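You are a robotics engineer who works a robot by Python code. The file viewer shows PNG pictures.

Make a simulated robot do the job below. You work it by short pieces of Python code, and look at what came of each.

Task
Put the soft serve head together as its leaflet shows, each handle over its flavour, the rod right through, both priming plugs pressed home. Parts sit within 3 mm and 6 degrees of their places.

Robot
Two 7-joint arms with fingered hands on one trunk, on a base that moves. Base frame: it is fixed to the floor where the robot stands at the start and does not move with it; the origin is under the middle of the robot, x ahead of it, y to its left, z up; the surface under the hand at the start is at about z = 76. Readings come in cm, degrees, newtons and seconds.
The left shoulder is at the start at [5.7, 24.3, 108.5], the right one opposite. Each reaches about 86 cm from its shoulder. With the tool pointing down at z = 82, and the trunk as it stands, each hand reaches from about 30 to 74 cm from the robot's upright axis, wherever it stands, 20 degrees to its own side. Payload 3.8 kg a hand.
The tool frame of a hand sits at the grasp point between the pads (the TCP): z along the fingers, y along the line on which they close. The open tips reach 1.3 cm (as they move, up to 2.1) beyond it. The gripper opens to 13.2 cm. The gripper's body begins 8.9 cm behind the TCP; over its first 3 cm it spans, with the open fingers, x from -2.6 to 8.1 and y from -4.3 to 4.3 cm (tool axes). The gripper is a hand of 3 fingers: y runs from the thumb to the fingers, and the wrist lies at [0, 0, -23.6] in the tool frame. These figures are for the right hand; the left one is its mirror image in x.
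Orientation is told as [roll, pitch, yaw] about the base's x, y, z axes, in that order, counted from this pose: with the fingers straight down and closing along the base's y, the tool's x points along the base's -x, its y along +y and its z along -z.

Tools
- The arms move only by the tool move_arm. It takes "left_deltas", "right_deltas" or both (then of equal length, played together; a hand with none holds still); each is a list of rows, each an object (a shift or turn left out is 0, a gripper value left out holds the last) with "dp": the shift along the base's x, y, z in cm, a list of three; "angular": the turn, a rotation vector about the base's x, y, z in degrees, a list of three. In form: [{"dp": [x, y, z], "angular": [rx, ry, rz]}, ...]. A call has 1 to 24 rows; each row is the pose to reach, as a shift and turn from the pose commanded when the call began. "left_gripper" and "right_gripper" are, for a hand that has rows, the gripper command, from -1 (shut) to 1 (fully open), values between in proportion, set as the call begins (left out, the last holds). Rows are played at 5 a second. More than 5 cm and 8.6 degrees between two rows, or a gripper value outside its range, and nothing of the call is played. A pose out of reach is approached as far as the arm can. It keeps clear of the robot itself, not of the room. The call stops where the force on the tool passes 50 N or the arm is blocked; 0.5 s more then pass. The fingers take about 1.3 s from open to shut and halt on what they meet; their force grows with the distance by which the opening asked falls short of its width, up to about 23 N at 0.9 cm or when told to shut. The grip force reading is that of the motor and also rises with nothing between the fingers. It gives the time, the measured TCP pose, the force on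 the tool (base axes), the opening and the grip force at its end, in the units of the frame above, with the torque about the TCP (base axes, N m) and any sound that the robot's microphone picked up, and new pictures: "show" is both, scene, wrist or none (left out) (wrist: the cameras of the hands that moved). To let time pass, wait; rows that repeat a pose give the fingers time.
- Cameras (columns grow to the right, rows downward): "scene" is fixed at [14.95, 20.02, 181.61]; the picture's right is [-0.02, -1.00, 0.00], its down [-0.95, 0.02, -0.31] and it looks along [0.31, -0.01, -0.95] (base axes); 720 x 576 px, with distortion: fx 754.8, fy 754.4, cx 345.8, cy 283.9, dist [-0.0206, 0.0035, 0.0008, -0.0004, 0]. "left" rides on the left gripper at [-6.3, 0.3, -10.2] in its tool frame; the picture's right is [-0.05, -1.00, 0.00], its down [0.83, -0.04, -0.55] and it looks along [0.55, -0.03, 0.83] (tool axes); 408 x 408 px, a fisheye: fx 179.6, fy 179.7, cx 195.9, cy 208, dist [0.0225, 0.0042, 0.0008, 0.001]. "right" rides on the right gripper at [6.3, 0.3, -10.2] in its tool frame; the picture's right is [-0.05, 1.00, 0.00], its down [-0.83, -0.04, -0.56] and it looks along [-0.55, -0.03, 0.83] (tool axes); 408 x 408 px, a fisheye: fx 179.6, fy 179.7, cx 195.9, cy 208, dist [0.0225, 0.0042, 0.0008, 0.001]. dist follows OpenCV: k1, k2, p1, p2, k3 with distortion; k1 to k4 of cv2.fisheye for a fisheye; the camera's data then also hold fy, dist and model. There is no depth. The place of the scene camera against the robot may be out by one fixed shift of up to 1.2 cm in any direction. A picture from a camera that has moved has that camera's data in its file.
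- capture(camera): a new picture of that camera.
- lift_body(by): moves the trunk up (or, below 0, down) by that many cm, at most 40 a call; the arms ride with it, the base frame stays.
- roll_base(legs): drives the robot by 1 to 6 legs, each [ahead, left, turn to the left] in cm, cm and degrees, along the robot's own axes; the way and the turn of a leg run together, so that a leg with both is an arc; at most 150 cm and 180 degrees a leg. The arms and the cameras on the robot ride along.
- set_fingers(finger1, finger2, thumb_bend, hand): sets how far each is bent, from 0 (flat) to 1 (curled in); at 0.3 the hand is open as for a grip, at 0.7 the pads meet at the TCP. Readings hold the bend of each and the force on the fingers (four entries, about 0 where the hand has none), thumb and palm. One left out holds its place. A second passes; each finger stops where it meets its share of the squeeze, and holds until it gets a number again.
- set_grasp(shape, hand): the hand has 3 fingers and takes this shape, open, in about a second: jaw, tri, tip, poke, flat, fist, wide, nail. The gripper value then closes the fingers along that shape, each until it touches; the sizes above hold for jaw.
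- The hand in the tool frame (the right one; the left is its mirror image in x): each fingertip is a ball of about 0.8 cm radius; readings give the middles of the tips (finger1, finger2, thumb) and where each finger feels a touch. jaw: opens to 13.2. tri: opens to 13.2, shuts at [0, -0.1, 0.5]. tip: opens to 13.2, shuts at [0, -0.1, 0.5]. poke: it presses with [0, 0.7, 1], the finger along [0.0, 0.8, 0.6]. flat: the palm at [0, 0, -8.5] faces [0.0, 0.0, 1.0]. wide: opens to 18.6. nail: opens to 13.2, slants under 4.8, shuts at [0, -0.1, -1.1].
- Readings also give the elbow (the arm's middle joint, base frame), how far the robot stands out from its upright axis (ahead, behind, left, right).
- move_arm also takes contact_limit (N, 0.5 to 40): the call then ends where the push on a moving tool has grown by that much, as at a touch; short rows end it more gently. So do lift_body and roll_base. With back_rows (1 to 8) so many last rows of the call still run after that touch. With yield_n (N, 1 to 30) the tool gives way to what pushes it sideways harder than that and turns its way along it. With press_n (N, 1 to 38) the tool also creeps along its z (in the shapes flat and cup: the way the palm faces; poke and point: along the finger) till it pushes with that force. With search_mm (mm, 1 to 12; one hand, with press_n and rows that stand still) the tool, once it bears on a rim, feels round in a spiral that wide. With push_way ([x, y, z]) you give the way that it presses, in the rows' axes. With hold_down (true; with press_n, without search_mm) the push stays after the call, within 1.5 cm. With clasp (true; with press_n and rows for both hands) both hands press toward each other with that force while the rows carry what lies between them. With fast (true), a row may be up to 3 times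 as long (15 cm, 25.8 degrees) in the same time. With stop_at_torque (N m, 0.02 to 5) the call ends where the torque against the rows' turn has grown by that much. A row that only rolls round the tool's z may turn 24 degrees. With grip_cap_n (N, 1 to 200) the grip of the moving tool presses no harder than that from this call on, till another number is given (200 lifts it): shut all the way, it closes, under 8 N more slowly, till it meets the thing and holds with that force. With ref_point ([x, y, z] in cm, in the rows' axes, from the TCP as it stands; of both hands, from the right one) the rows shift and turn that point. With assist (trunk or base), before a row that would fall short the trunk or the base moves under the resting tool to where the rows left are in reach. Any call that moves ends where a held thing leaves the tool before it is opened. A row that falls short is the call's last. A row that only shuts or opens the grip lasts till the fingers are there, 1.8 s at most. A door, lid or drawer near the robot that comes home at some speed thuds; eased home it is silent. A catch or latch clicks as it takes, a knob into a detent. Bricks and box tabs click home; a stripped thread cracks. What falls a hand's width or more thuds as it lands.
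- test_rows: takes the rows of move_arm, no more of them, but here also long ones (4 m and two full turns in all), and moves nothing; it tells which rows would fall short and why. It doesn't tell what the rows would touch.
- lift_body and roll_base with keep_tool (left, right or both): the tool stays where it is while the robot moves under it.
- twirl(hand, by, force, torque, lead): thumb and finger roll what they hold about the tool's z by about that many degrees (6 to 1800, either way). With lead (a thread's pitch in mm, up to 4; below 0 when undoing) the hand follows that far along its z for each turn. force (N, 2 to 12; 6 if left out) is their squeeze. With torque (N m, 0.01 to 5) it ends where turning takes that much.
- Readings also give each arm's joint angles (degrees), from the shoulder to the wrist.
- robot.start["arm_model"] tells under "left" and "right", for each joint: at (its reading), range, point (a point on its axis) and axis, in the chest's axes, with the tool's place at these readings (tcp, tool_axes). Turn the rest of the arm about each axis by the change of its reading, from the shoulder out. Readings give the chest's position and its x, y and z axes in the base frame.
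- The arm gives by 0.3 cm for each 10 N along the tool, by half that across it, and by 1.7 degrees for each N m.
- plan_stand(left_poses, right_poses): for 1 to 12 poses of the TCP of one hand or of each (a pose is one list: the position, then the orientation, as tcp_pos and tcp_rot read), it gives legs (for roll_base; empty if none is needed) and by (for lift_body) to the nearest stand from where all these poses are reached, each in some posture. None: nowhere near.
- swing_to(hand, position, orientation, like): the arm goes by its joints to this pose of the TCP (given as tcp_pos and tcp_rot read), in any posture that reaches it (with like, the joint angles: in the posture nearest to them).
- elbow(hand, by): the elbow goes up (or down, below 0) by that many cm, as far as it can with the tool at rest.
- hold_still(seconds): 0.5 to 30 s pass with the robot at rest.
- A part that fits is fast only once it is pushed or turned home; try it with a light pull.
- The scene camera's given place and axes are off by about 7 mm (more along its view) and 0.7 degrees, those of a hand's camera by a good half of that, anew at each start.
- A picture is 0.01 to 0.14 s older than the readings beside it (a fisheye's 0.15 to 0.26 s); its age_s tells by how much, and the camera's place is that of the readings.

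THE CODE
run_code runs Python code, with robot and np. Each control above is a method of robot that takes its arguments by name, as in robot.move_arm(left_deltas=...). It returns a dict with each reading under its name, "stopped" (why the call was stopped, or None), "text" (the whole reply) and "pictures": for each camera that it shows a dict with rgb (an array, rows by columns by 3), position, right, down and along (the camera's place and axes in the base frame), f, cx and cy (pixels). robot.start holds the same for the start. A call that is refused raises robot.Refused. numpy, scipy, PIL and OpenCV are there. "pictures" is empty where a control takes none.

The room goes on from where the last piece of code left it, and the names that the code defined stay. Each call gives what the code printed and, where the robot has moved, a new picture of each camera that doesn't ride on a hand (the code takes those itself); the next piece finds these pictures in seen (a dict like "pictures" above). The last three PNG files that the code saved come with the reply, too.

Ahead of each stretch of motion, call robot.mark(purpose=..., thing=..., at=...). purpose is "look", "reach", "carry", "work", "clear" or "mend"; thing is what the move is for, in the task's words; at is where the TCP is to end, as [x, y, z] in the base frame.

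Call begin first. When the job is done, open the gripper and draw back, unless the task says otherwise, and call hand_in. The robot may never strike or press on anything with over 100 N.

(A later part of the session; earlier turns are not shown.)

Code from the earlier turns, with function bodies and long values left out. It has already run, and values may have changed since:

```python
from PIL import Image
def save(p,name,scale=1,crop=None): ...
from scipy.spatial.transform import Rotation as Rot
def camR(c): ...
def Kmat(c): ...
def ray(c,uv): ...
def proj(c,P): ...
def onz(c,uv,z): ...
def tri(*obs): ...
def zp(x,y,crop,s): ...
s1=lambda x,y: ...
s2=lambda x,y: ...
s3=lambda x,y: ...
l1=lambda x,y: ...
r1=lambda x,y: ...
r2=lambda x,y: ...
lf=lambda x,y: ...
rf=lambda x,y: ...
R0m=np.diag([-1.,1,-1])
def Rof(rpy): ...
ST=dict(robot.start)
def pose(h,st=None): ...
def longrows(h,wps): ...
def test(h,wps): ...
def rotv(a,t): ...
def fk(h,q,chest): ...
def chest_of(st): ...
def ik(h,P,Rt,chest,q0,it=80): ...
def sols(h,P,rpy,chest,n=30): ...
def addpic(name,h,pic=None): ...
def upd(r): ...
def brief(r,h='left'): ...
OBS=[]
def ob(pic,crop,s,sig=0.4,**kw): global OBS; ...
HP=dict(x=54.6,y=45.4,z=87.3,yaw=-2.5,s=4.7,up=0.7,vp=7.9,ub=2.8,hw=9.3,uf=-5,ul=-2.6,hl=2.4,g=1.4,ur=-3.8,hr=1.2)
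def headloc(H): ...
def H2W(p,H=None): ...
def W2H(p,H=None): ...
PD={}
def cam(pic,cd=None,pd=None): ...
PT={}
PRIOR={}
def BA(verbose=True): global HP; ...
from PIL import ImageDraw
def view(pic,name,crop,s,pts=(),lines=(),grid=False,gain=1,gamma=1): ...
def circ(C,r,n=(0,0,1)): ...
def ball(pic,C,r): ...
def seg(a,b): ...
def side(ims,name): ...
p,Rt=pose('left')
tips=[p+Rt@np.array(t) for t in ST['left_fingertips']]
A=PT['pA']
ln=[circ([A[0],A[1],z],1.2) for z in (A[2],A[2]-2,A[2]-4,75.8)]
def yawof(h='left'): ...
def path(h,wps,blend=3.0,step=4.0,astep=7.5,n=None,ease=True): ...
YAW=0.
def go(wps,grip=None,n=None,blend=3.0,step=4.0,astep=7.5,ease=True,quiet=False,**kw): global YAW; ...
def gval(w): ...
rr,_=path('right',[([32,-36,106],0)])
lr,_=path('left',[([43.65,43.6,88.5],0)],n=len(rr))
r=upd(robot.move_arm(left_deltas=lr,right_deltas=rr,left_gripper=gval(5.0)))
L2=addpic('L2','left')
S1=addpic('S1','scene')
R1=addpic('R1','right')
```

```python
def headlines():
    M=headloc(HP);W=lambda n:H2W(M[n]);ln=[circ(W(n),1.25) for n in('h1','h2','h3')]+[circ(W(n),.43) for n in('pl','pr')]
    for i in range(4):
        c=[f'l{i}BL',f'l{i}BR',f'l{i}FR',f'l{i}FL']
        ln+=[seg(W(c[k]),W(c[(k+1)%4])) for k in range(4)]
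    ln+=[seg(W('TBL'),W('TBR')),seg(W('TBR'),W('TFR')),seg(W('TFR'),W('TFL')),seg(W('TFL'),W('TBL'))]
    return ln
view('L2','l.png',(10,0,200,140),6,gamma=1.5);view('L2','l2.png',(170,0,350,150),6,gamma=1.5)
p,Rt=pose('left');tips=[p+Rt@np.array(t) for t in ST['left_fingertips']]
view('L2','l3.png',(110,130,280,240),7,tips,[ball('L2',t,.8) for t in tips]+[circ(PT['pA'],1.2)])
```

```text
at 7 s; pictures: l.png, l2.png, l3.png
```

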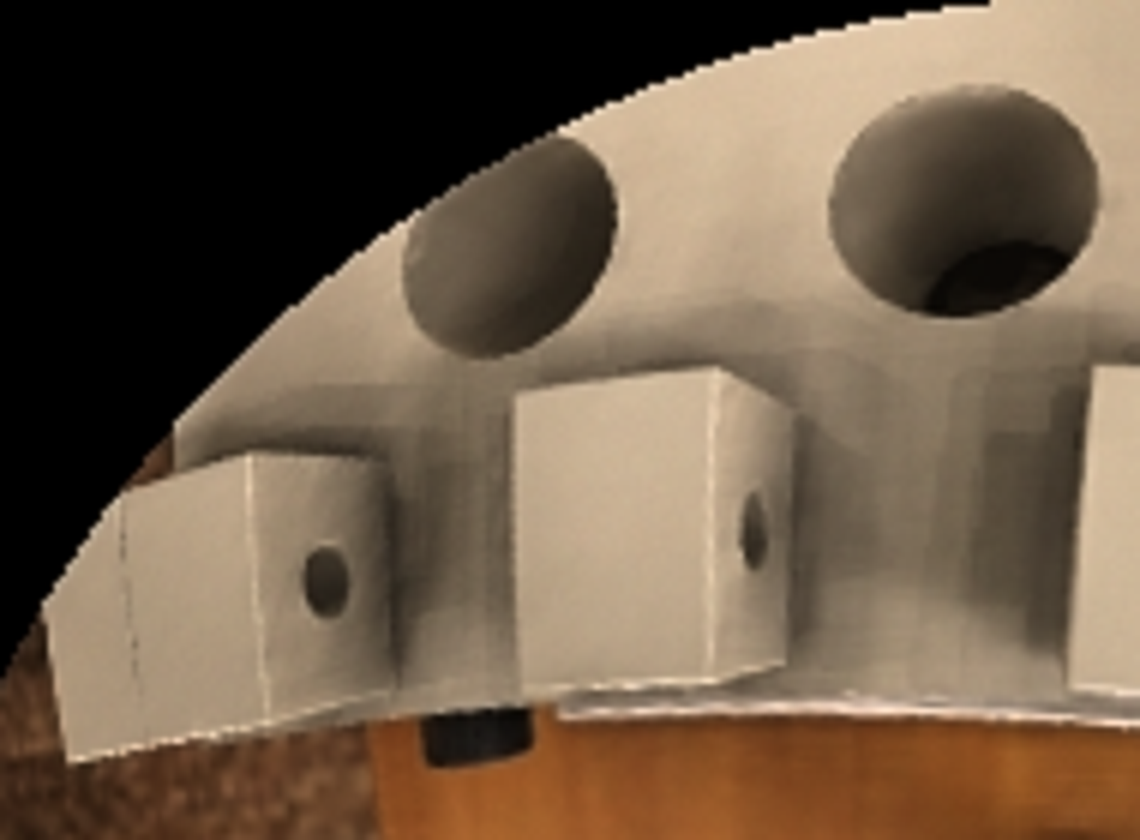

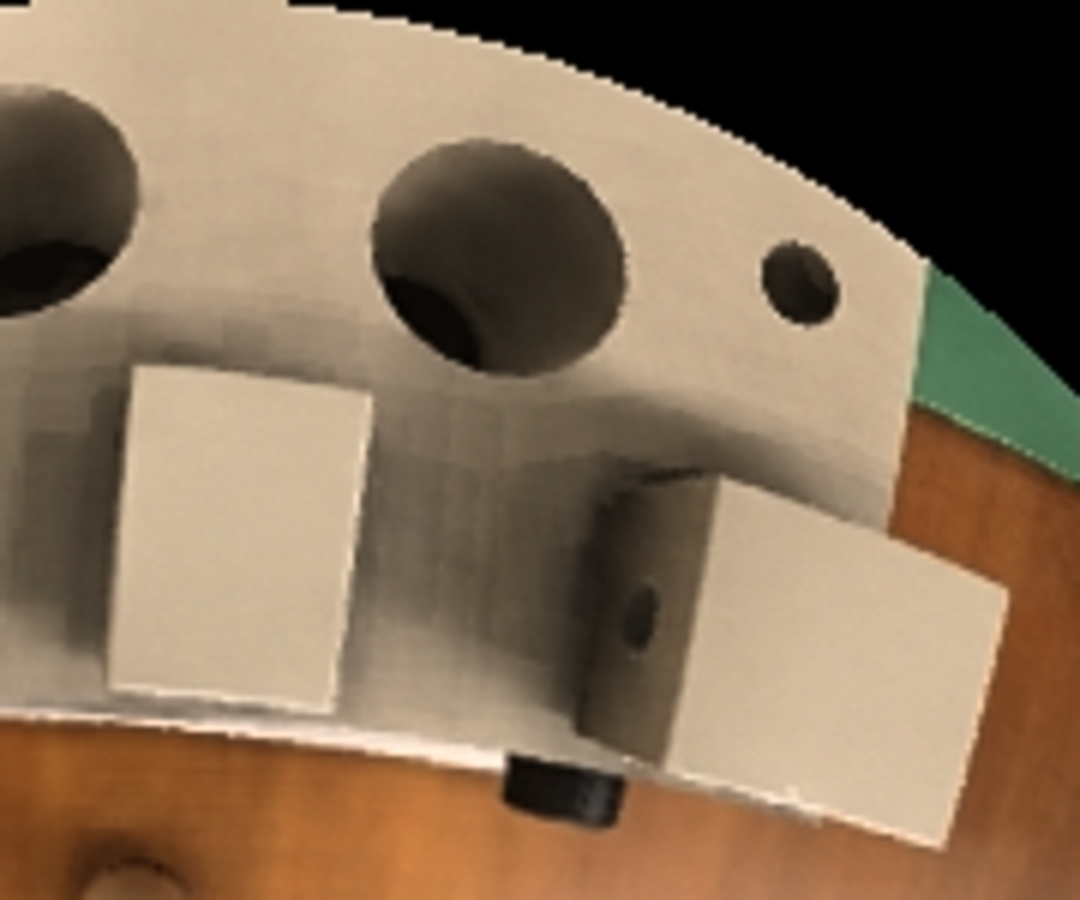

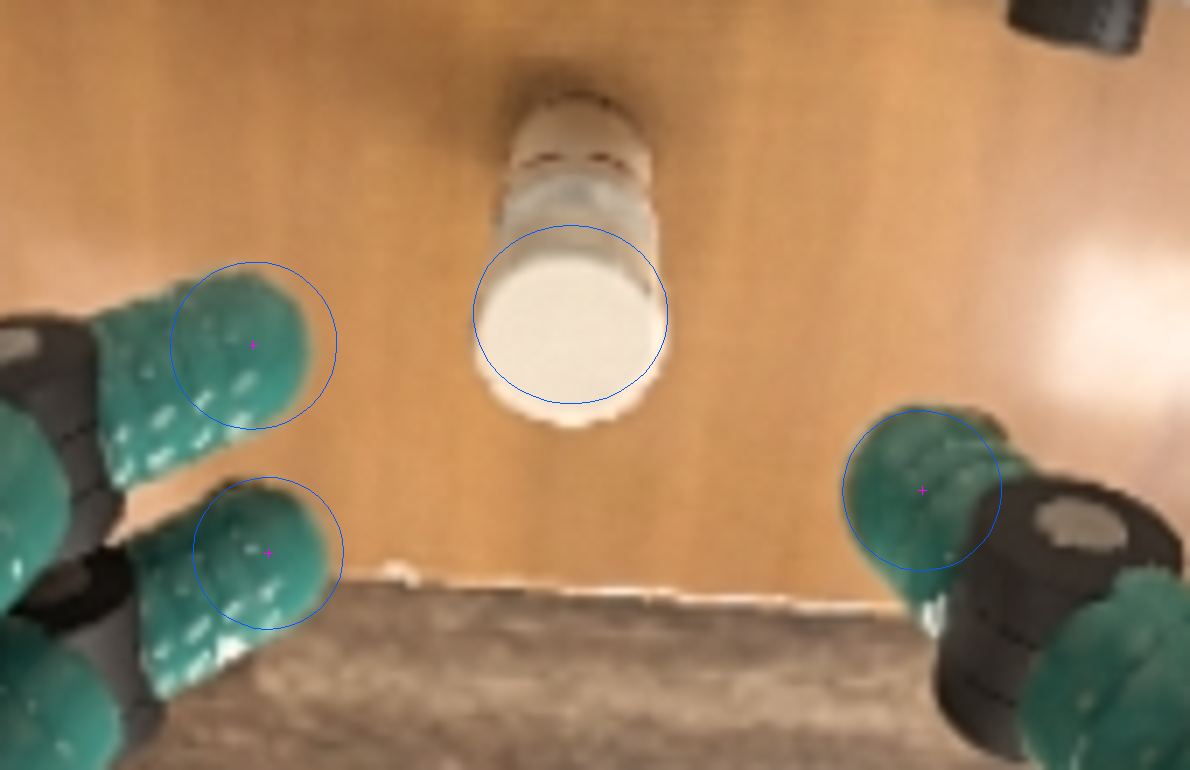

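```python
ob('L2',(10,0),6,h2=(964,201),l0BR=(250,453),l0FR=(268,722),l0FL=(70,763),r0R=(326,581),l1BL=(515,394),l1BR=(717,367),l1FR=(709,680),l1FL=(523,693),r1R=(753,531),b1FR=(786,663),b1BR=(794,412),b0FR=(393,690))
ob('L2',(170,0),6,h3=(499,258),pr=(800,283),l2BL=(134,364),l2BR=(373,394),l2FL=(110,685),l2FR=(333,711),l3BL=(721,475),l3BR=(1008,591),l3FL=(664,764),l3FR=(944,849),r3L=(641,620),b3FL=(578,730))
ob('L2',(110,130),7,pA=(571,341))
ob('S1',(425,205),5,brown=(182,100),red=(478,485),yel=(231,534),pC=(733,802))
OBS=[o for o in OBS if not(o[0]=='S0' and o[1] in('brown','red','yel','pC'))]
ob('R1',(0,0),2.5,.8,pC=(794,391),red=(819,477),yel=(868,466))
BA();print(PD)
view('L2','l3.png',(110,130,280,240),7,tips,[ball('L2',t,.8) for t in tips]+[circ(PT['pA'],1.2)])
view('L2','l.png',(10,0,350,150),3.5,[],headlines())
```

```text
{'x': (np.float64(53.93), np.float64(0.21)), 'y': (np.float64(45.14), np.float64(0.25)), 'z': (np.float64(87.82), np.float64(0.22)), 'yaw': (np.float64(-2.06), np.float64(0.16)), 's': (np.float64(4.6), np.float64(0.02)), 'up': (np.float64(0.72), np.float64(0.02)), 'vp': (np.float64(7.7), np.float64(0.03)), 'ub': (np.float64(2.75), np.float64(0.03)), 'hw': (np.float64(9.17), np.float64(0.03)), 'uf': (np.float64(-4.66), np.float64(0.02)), 'ul': (np.float64(-2.12), np.float64(0.02)), 'hl': (np.float64(2.17), np.float64(0.03)), 'g': (np.float64(1.42), np.float64(0.01)), 'ur': (np.float64(-3.4), np.float64(0.02)), 'hr': (np.float64(1.11), np.float64(0.04))}
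{'scene': array([ 0.03, -0.45,  0.58, -0.36,  0.11, -0.55]), 'left': array([ 0.39, -0.03, -0.06, -0.35, -0.22,  0.1 ]), 'right': array([ 0.38, -0.24, -0.14, -0.  ,  0.13,  0.06])} [0.24 0.2  0.2  0.14 0.12 0.14]
rms 0.3572866552621317 [('L0', 'l0FR', [-1.3, -0.9]), ('L1', 'l0FR', [-0.1, -1.5]), ('L1', 'l1FR', [-1.1, -0.2]), ('R0', 'pA', [0.3, 1.0])]
{'pA': [43.47, 43.66, 84.59], 'tabc': [34.02, 61.43, 75.63], 'trayBL': [64.75, 28.71, 76.64], 'trayFL': [57.31, 28.93, 76.64], 'rodtip': [62.34, 29.61, 78.68], 'plateFR': [47.23, 35.48, 76.51], 'plug1': [55.49, 17.52, 80.34], 'plug2': [55.26, 11.5, 80.22], 'knob': [61.75, 11.75, 78.57], 'pC': [35.13, -10.24, 84.25], 'brown': [55.22, 2.97, 83.77], 'red': [43.87, -4.31, 83.99], 'yel': [42.61, 2.44, 83.96]}
{'L0': array([-0.04,  0.02,  0.02, -0.1 , -0.04, -0.04]), 'L1': array([ 0.02,  0.02,  0.01, -0.03,  0.02,  0.03]), 'R0': array([ 0.01, -0.01, -0.  ,  0.02,  0.02, -0.01]), 'L2': array([ 0.02, -0.05, -0.02,  0.11, -0.  ,  0.01]), 'R1': array([-0.  ,  0.  ,  0.  , -0.02, -0.01,  0.02])}
at 7 s; pictures: l3.png, l.png
```

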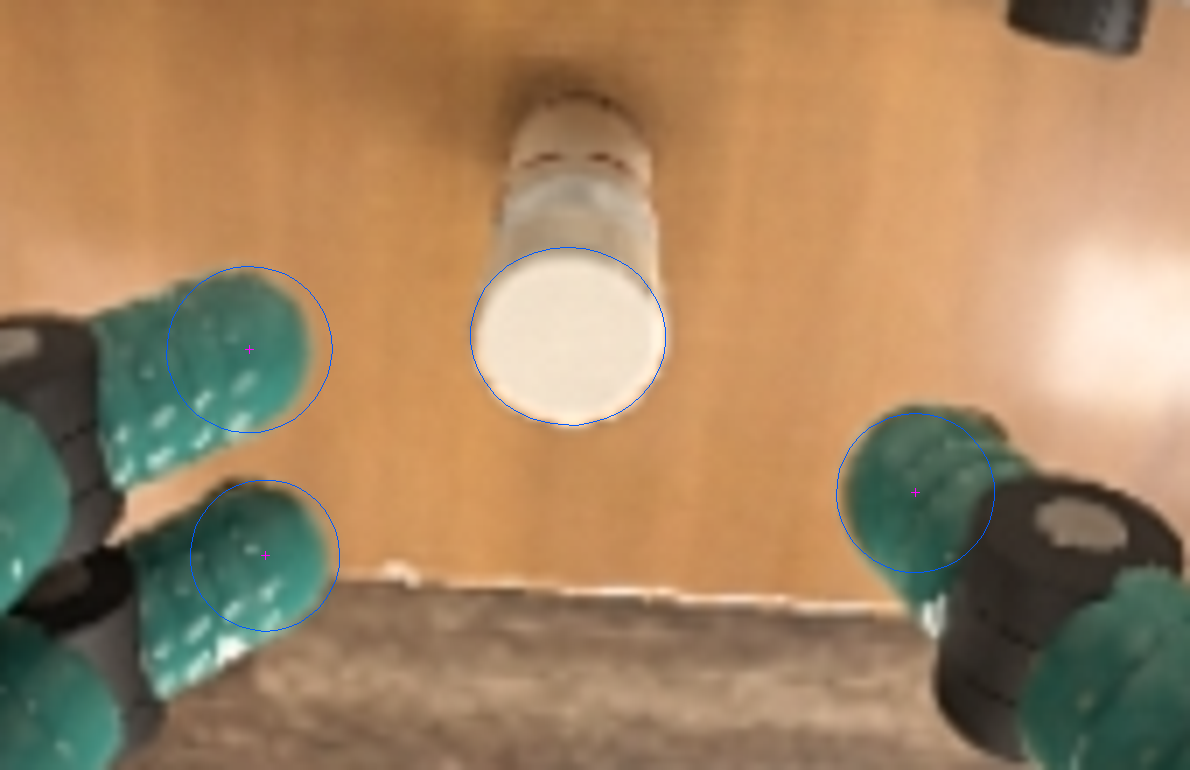

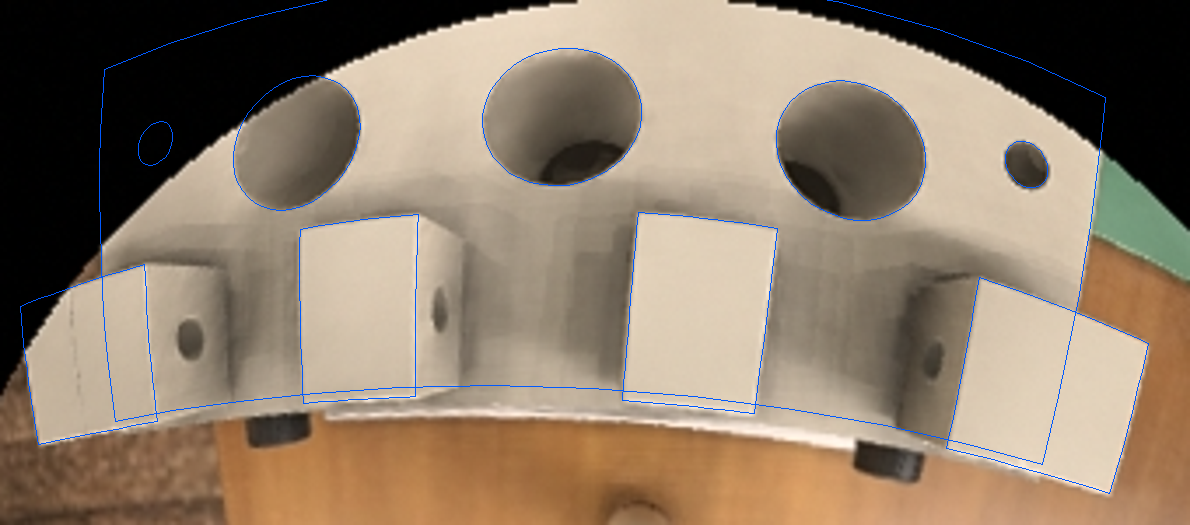

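```python
r=go([([43.47,43.5,84.35],0)],step=2.5)
r=upd(robot.move_arm(left_deltas=[{'dp':[0,0,0]}],left_gripper=-1));brief(r)
L3=addpic('L3','left')
p,Rt=pose('left');tips=[p+Rt@np.array(t) for t in ST['left_fingertips']]
view('L3','l3.png',(110,130,280,270),7,tips,[ball('L3',t,.8) for t in tips]+[circ(PT['pA'],1.2),circ([*PT['pA'][:2],76],1.2)]);save(L3,'l.png',2.5)
```

```text
stopped None | t 8.1
  tcp_pos [43.42, 43.58, 84.39]
  tcp_rot [0.0, 0.0, 0.1]
  wrist_force [-0.3, 0.3, -0.2]
  torque [0.02, 0.02, 0.01]
  grip_width 5.06
  gripper_force 0.1
  finger forces [0.1, 0.1, 0.0, 0.1, 0.1, 0.0]
  fingertips [[-1.2, 3.22, 0.52], [1.21, 3.3, 0.55], [0.0, -3.36, 0.36]]
  joint angles [91.6, 103.2, -79.7, 109.5, -81.1, 71.9, -62.6]
  > left joints allow a turn about the tool's z of: [110.0, -230.0]
stopped None | t 10.0
  tcp_pos [43.41, 43.58, 84.4]
  tcp_rot [0.0, 0.0, 0.1]
  wrist_force [-0.3, 0.1, 0.1]
  torque [-0.01, -0.01, 0.03]
  grip_width 1.59
  gripper_force 14.9
  finger forces [3.5, 6.1, 0.1, 0.0, 9.0, 0.0]
  fingertips [[-1.16, 1.02, 0.39], [1.25, 1.65, 0.55], [0.1, -1.67, 0.32]]
  joint angles [91.6, 103.2, -79.7, 109.5, -81.1, 71.9, -62.6]
  > left_mean force: [0.1, -0.21, -0.08]
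  > left_touch: [[-0.62, 0.7, 0.42], [0.84, 1.18, 0.51], [0.19, -1.0, 0.39]]
  > right_mean force: [-0.01, 0.01, -0.08]
  > left joints allow a turn about the tool's z of: [110.0, -230.0]
at 10 s; pictures: scene, l3.png, l.png
```

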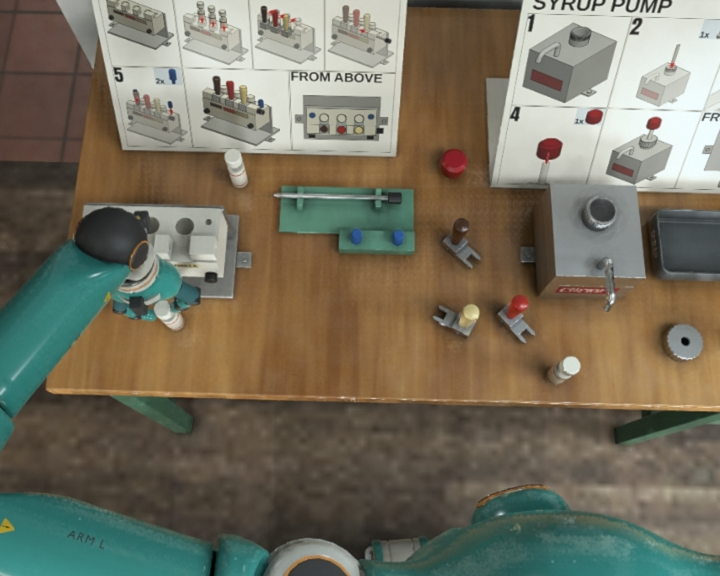

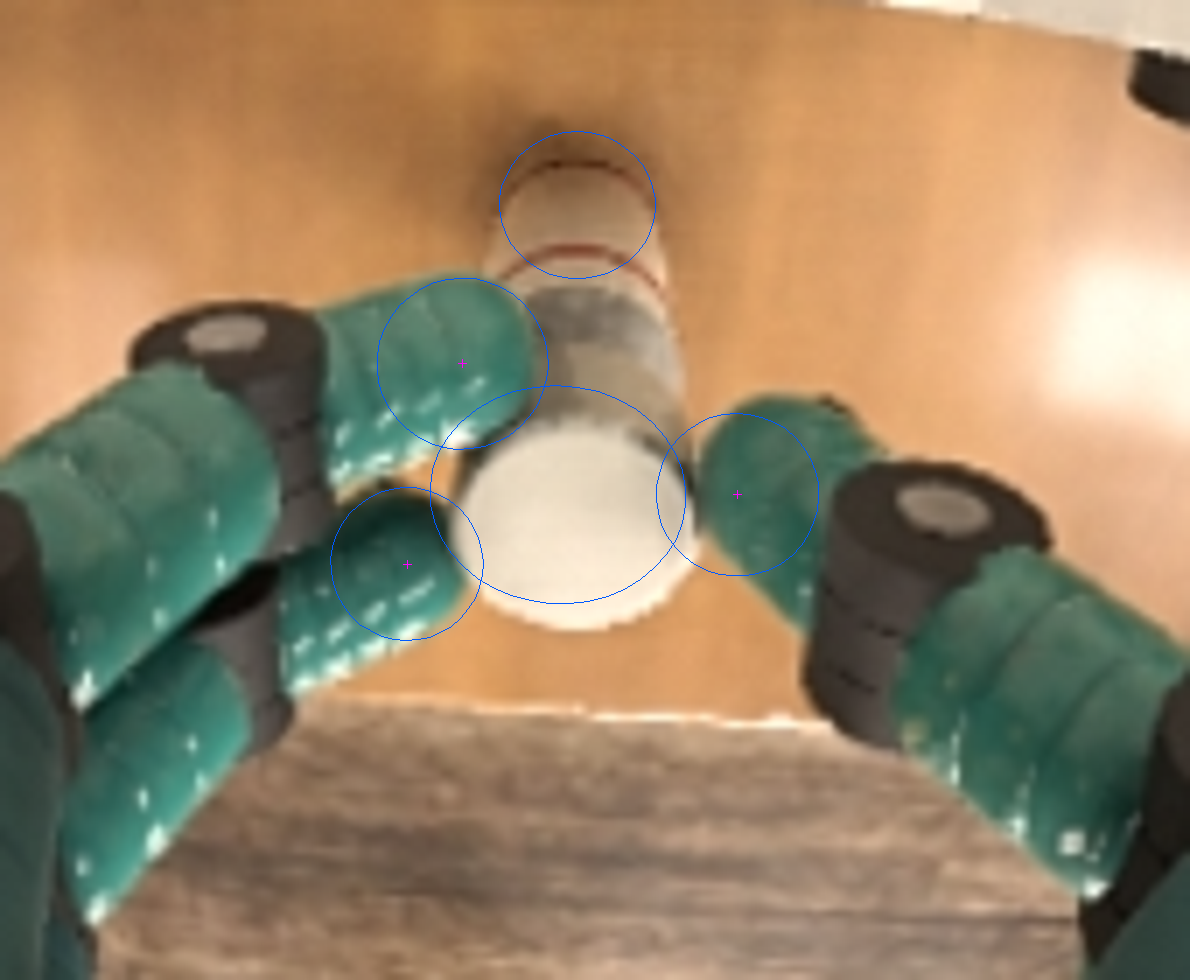

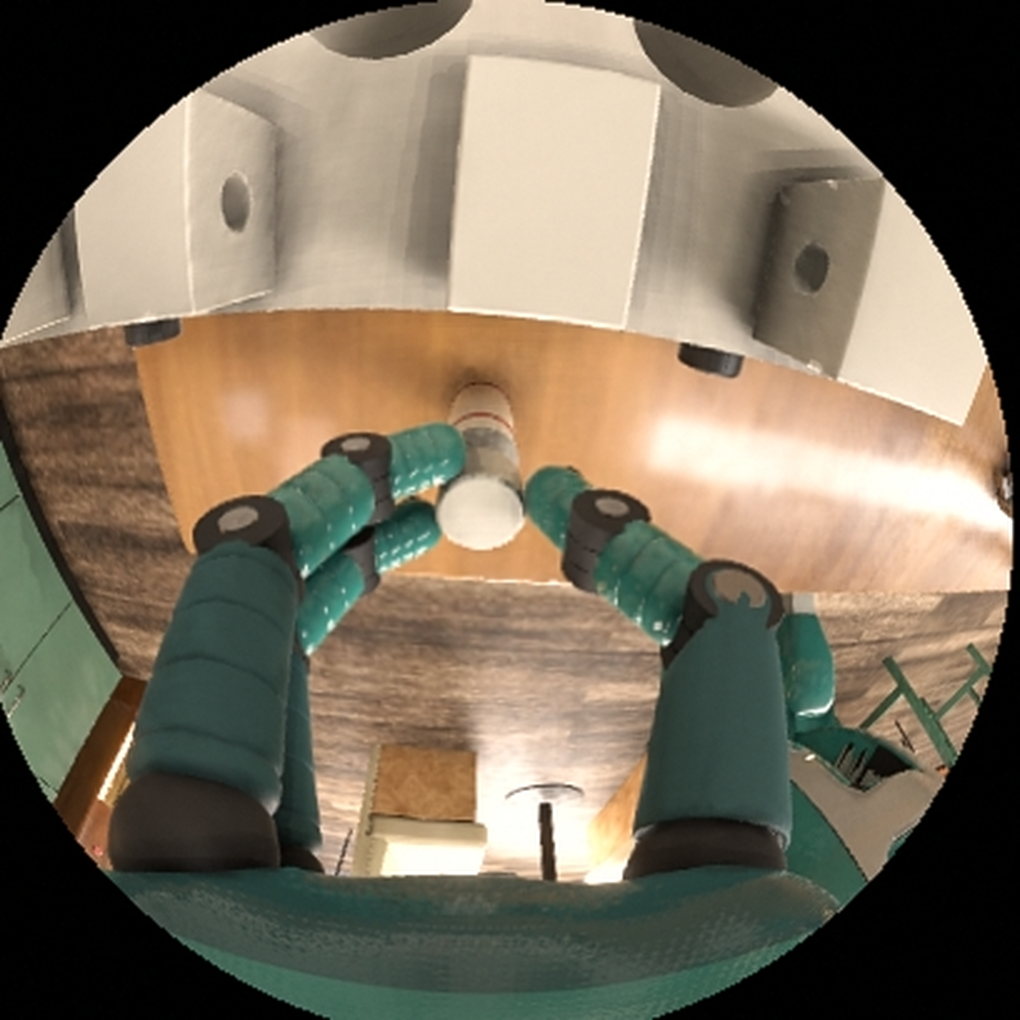

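```python
S2=addpic('S2','scene')
A=PT['pA'];ln=[circ([A[0],A[1],z],1.18) for z in (A[2],77.0,80.6,76)]
side([view('S1',None,(145,290,190,340),13,[],ln),view('S2',None,(145,290,190,340),13,[],ln)],'s.png')
side([view('L2',None,(170,138,215,195),13,[],ln),view('L3',None,(170,145,215,225),12,[],ln)],'l.png')
side([view('L3',None,(10,20,200,140),6,gamma=1.5)],'l2.png')
```

```text
at 10 s; pictures: s.png, l.png, l2.png
```

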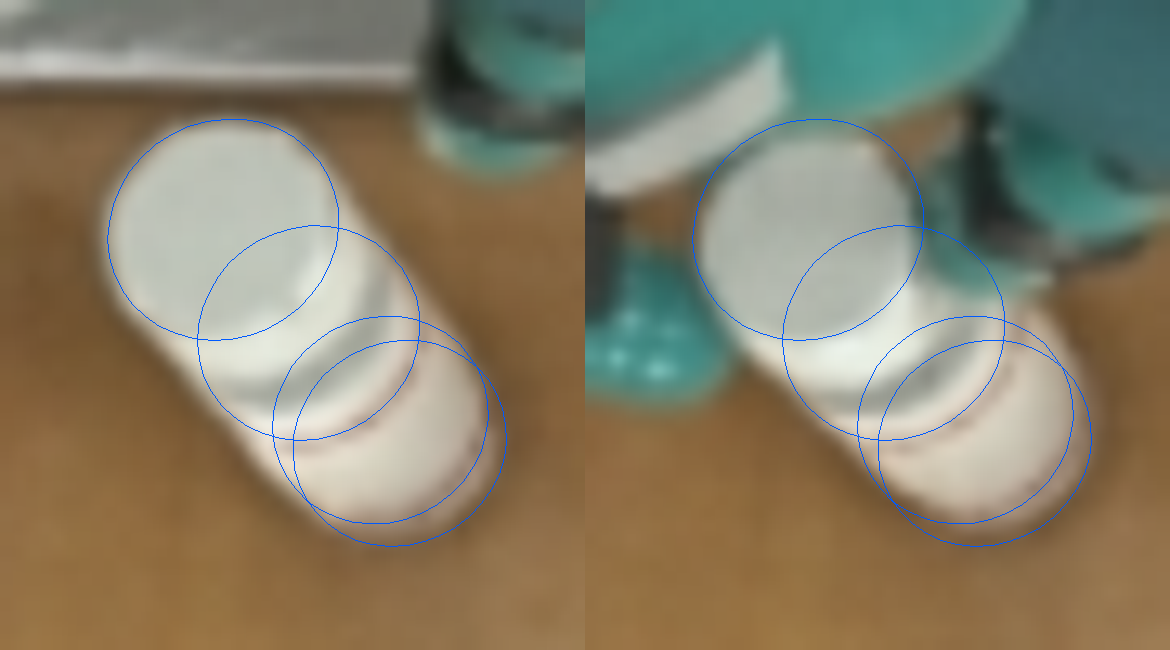

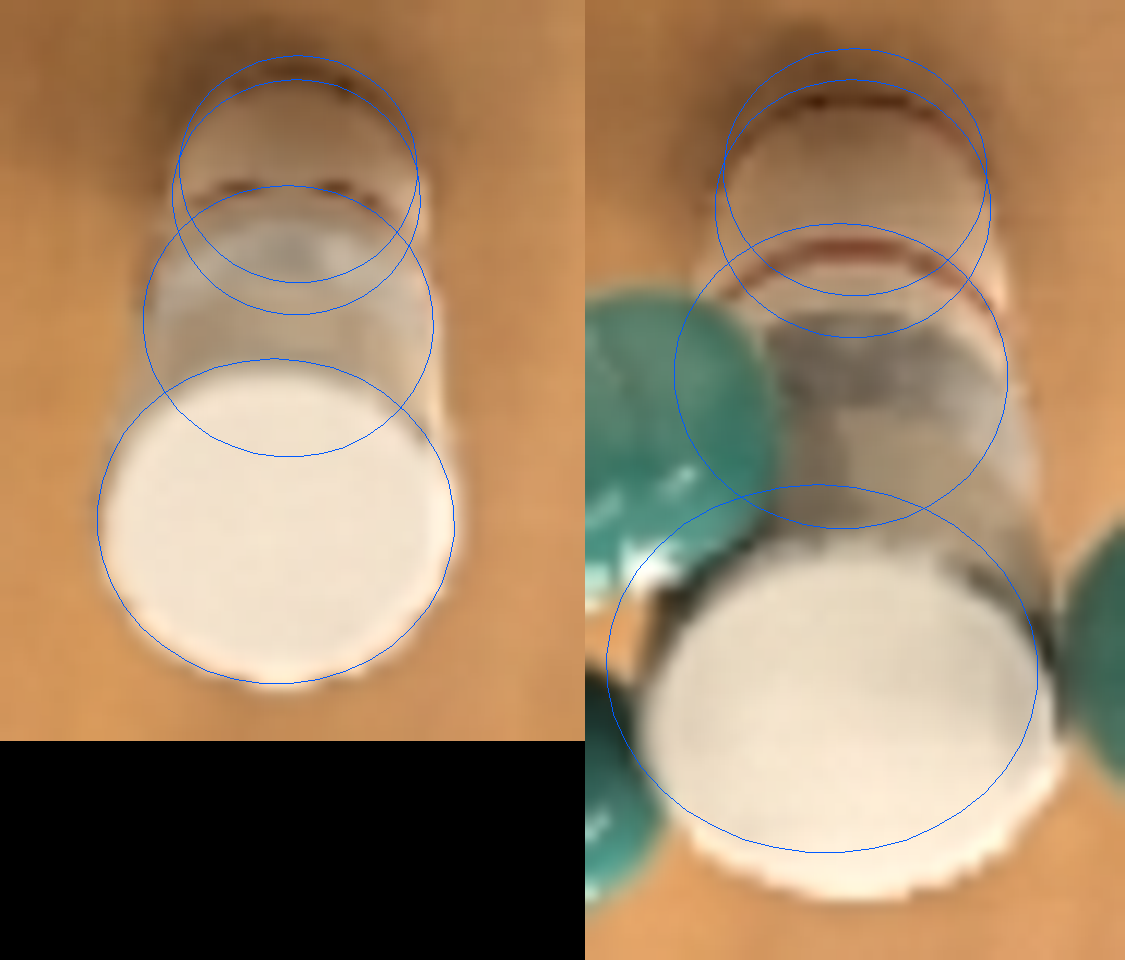

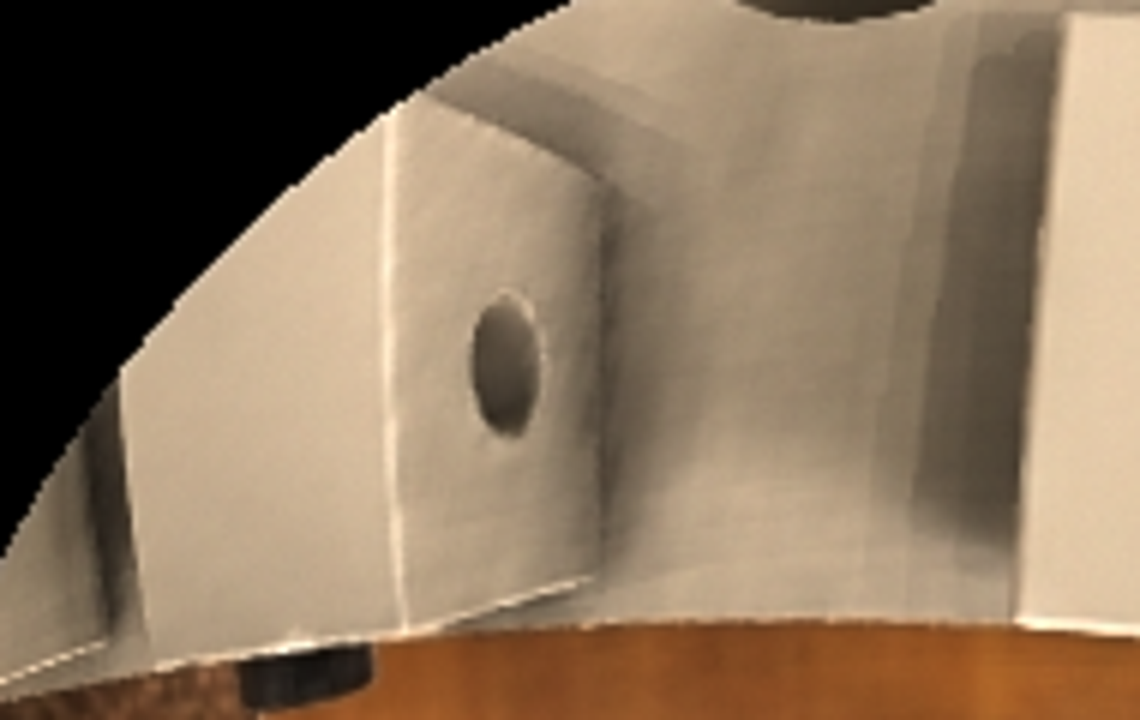

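```python
ob('L3',(10,20),6,r1R=(507,366),l1FR=(404,633),b1FR=(593,577),b1BR=(607,182),l2BL=(1064,13),l2FL=(1018,622))
view('L3','l2.png',(230,10,400,180),6,gamma=1.5)
def fitcircle(P):
    P=np.array(P)[:,:2];A_=np.c_[2*P,np.ones(len(P))];s=np.linalg.lstsq(A_,(P**2).sum(1),rcond=None)[0];return s[:2],np.sqrt(s[2]+s[:2]@s[:2])
print(fitcircle(ST['left_touch']),fitcircle(ST['left_fingertips']))
side([view('S1',None,(148,292,185,330),16),view('S2',None,(148,292,185,330),16)],'s.png')
```

```text
(array([0.38, 0.13]), np.float64(1.1466568864504303)) (array([0.37, 0.1 ]), np.float64(1.7863871330392473))
at 10 s; pictures: l2.png, s.png
```

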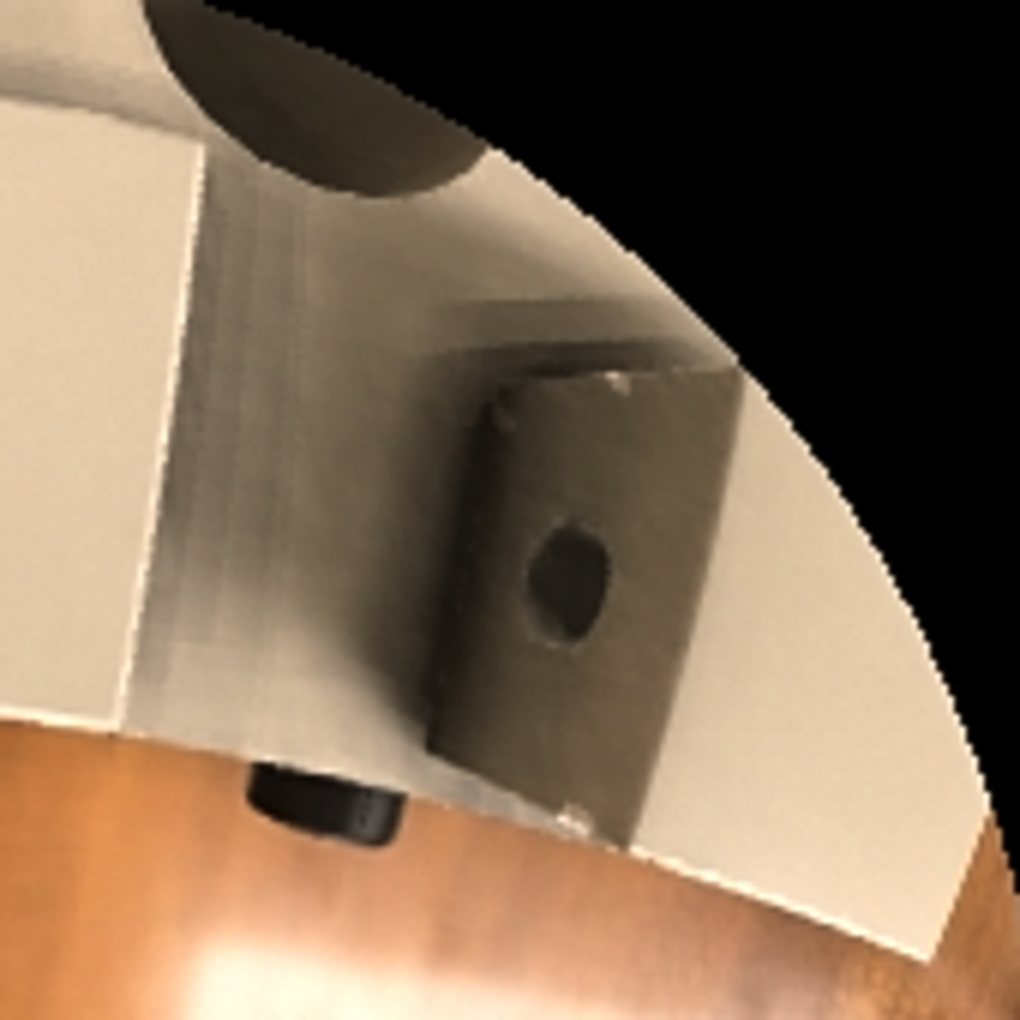

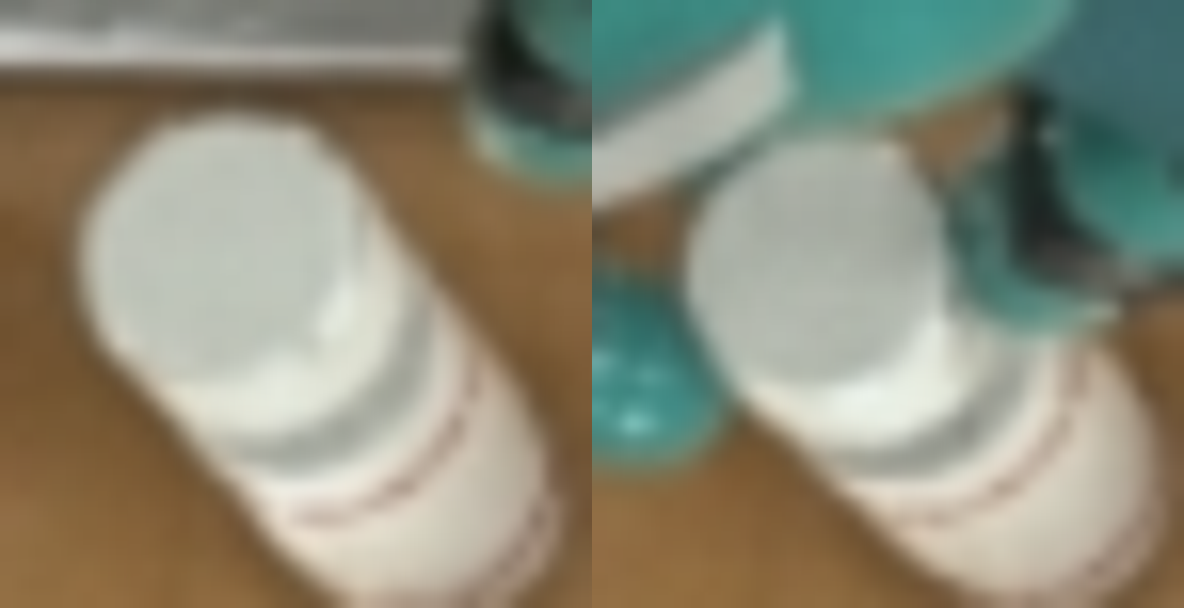

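```python
ob('L3',(230,10),6,l2BR=(204,146),l2FR=(120,729),r3L=(567,586),l3FL=(630,849),l3FR=(930,963),b3FL=(428,748))
ob('L3',(170,145),12,pA2=(265,722));ob('S2',(148,292),16,pA2=(226,262));ob('S1',(148,292),16,pA=(215,247))
p,Rt=pose('left');PRIOR['pA2']=(p+Rt@[.376,.131,-.2],np.array([.06,.06,5]))
BA();print(PD)
```

```text
{'x': (np.float64(53.59), np.float64(0.08)), 'y': (np.float64(45.32), np.float64(0.07)), 'z': (np.float64(87.91), np.float64(0.22)), 'yaw': (np.float64(-2.09), np.float64(0.16)), 's': (np.float64(4.59), np.float64(0.01)), 'up': (np.float64(0.72), np.float64(0.02)), 'vp': (np.float64(7.68), np.float64(0.03)), 'ub': (np.float64(2.74), np.float64(0.03)), 'hw': (np.float64(9.14), np.float64(0.02)), 'uf': (np.float64(-4.64), np.float64(0.02)), 'ul': (np.float64(-2.11), np.float64(0.02)), 'hl': (np.float64(2.16), np.float64(0.02)), 'g': (np.float64(1.42), np.float64(0.01)), 'ur': (np.float64(-3.37), np.float64(0.02)), 'hr': (np.float64(1.09), np.float64(0.02))}
{'scene': array([-0.1 , -0.38,  0.71, -0.47,  0.05, -0.59]), 'left': array([ 0.2 ,  0.2 ,  0.08, -0.45, -0.26,  0.08]), 'right': array([ 0.6 , -0.42, -0.23,  0.07,  0.22,  0.05])} [0.07 0.14 0.18 0.11 0.11 0.13]
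rms 0.37250304115846394 [('L0', 'l0FR', [-1.3, -0.9]), ('L1', 'l0FR', [-0.1, -1.5]), ('L1', 'l1FR', [-1.1, -0.2]), ('L3', 'b1FR', [1.3, -0.2]), ('R0', 'pA', [0.4, 1.1]), ('S2', 'pA2', [1.1, -0.0])]
{'pA': [43.16, 43.86, 84.72], 'tabc': [33.71, 61.57, 75.77], 'trayBL': [64.34, 28.95, 76.76], 'trayFL': [56.93, 29.17, 76.75], 'rodtip': [61.95, 29.84, 78.78], 'plateFR': [46.89, 35.68, 76.63], 'plug1': [55.13, 17.79, 80.43], 'plug2': [54.91, 11.78, 80.32], 'knob': [61.37, 12.05, 78.68], 'pC': [34.9, -9.94, 84.23], 'brown': [54.9, 3.28, 83.82], 'red': [43.62, -4.01, 83.99], 'yel': [42.35, 2.72, 83.98], 'pA2': [43.06, 43.7, 84.68]}
{'L0': array([-0.03,  0.02,  0.02, -0.1 , -0.03, -0.03]), 'L1': array([ 0.01,  0.05,  0.01, -0.04,  0.02,  0.04]), 'R0': array([ 0.01, -0.01, -0.  ,  0.03,  0.02, -0.01]), 'L2': array([ 0.01,  0.  , -0.03,  0.08, -0.01,  0.02]), 'R1': array([-0.  ,  0.01,  0.  , -0.02, -0.01,  0.02]), 'L3': array([ 0.01, -0.09,  0.  ,  0.03, -0.  , -0.02])}
at 10 s; pictures: none, as the robot has not moved
```

```python
def totool(P):
    p,Rt=pose('left');return (np.array(P)-p)@Rt
def rpyof(Rt,near=None):
    e=Rot.from_matrix(Rt@R0m.T).as_euler('xyz',degrees=True)
    if near is not None: e[2]+=360*round((near-e[2])/360)
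    return e
def upright(top,bot,yaw):
    a=R0m@(np.array(bot)-top);a/=np.linalg.norm(a);Ra=Rot.align_vectors([[0,0,-1]],[a])[0].as_matrix()
    return rotv([0,0,1],np.radians(yaw))@Ra@R0m
top=totool(PT['pA2']);bot=totool([*PT['pA'][:2],76.1]);print(top,bot)
Rg=upright(top,bot,-2);e=rpyof(Rg);hole=H2W([0,HP['s'],0]);tgt=hole+[0,0,.8]-Rg@bot;print(e,tgt)
p,_=pose('left')
wps=[([p[0],p[1],100.8],e),([tgt[0],tgt[1],100.8],e),(tgt,e)]
rows,Q=path('left',wps,blend=2.5);print(Q);print(robot.test_rows(left_deltas=rows)['text'])
```

```text
[ 0.35  0.12 -0.28] [0.25 0.28 8.3 ]
[-1.08  0.68 -2.01] [54.1  49.77 97.01]
[[ 43.41  43.58  86.19  -0.12   0.07  -0.13]
 [ 43.41  43.58  89.77  -0.35   0.22  -0.59]
 [ 43.41  43.58  93.35  -0.59   0.37  -1.05]
 [ 43.41  43.58  96.93  -0.83   0.52  -1.51]
 [ 44.07  43.96 100.29  -1.05   0.66  -1.94]
 [ 47.07  45.7  100.8   -1.08   0.68  -2.01]
 [ 50.17  47.49 100.8   -1.08   0.68  -2.01]
 [ 53.24  49.27 100.54  -1.08   0.68  -2.01]
 [ 54.1   49.77  98.26  -1.08   0.68  -2.01]
 [ 54.1   49.77  97.01  -1.08   0.68  -2.01]]
every row is in reach
left fingertips at the last pose, as now bent (base frame): [[55.4, 50.8, 96.5], [53.0, 51.5, 96.5], [54.1, 48.1, 96.7]]
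at 10 s; pictures: scene
```

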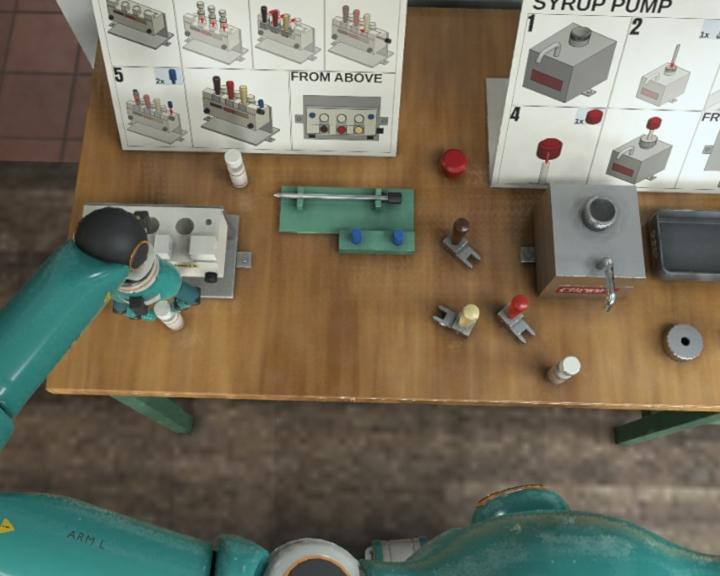

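```python
robot.mark(purpose='carry',thing='piston into the left bore',at=[54.1,49.8,90.7])
r=go(wps,blend=2.5)
L4=addpic('L4','left');S3=addpic('S3','scene')
def pistonlines(top,bot):
    p,Rt=pose('left');T=p+Rt@top;B=p+Rt@bot;a=(T-B)/np.linalg.norm(T-B)
    return [circ(T,1.15,a),circ(B+a*.9,1.18,a),circ(B+a*4.5,1.18,a)]
view('L4','l.png',(90,90,300,240),5.5,[],headlines()+pistonlines(top,bot));save(L4,'l2.png',5.5,(90,90,300,240))
```

```text
stopped None | t 12.5
  tcp_pos [54.03, 49.78, 97.03]
  tcp_rot [-0.9, 0.5, -2.4]
  wrist_force [0.0, -0.5, -0.3]
  torque [-0.01, -0.02, -0.03]
  grip_width 1.52
  gripper_force 23.0
  finger forces [8.4, 14.2, 0.1, 0.1, 19.6, 0.0]
  fingertips [[-1.2, 0.91, 0.46], [1.25, 1.65, 0.55], [0.02, -1.55, 0.29]]
  joint angles [105.2, 88.3, -73.2, 69.4, -79.0, 96.7, -85.8]
  > left_touch: [[-0.65, 0.73, 0.34], [0.95, 1.31, 0.49], [0.13, -0.96, 0.26]]
  > left joints allow a turn about the tool's z of: [80.0, -260.0]
at 12 s; pictures: scene, l.png, l2.png
```

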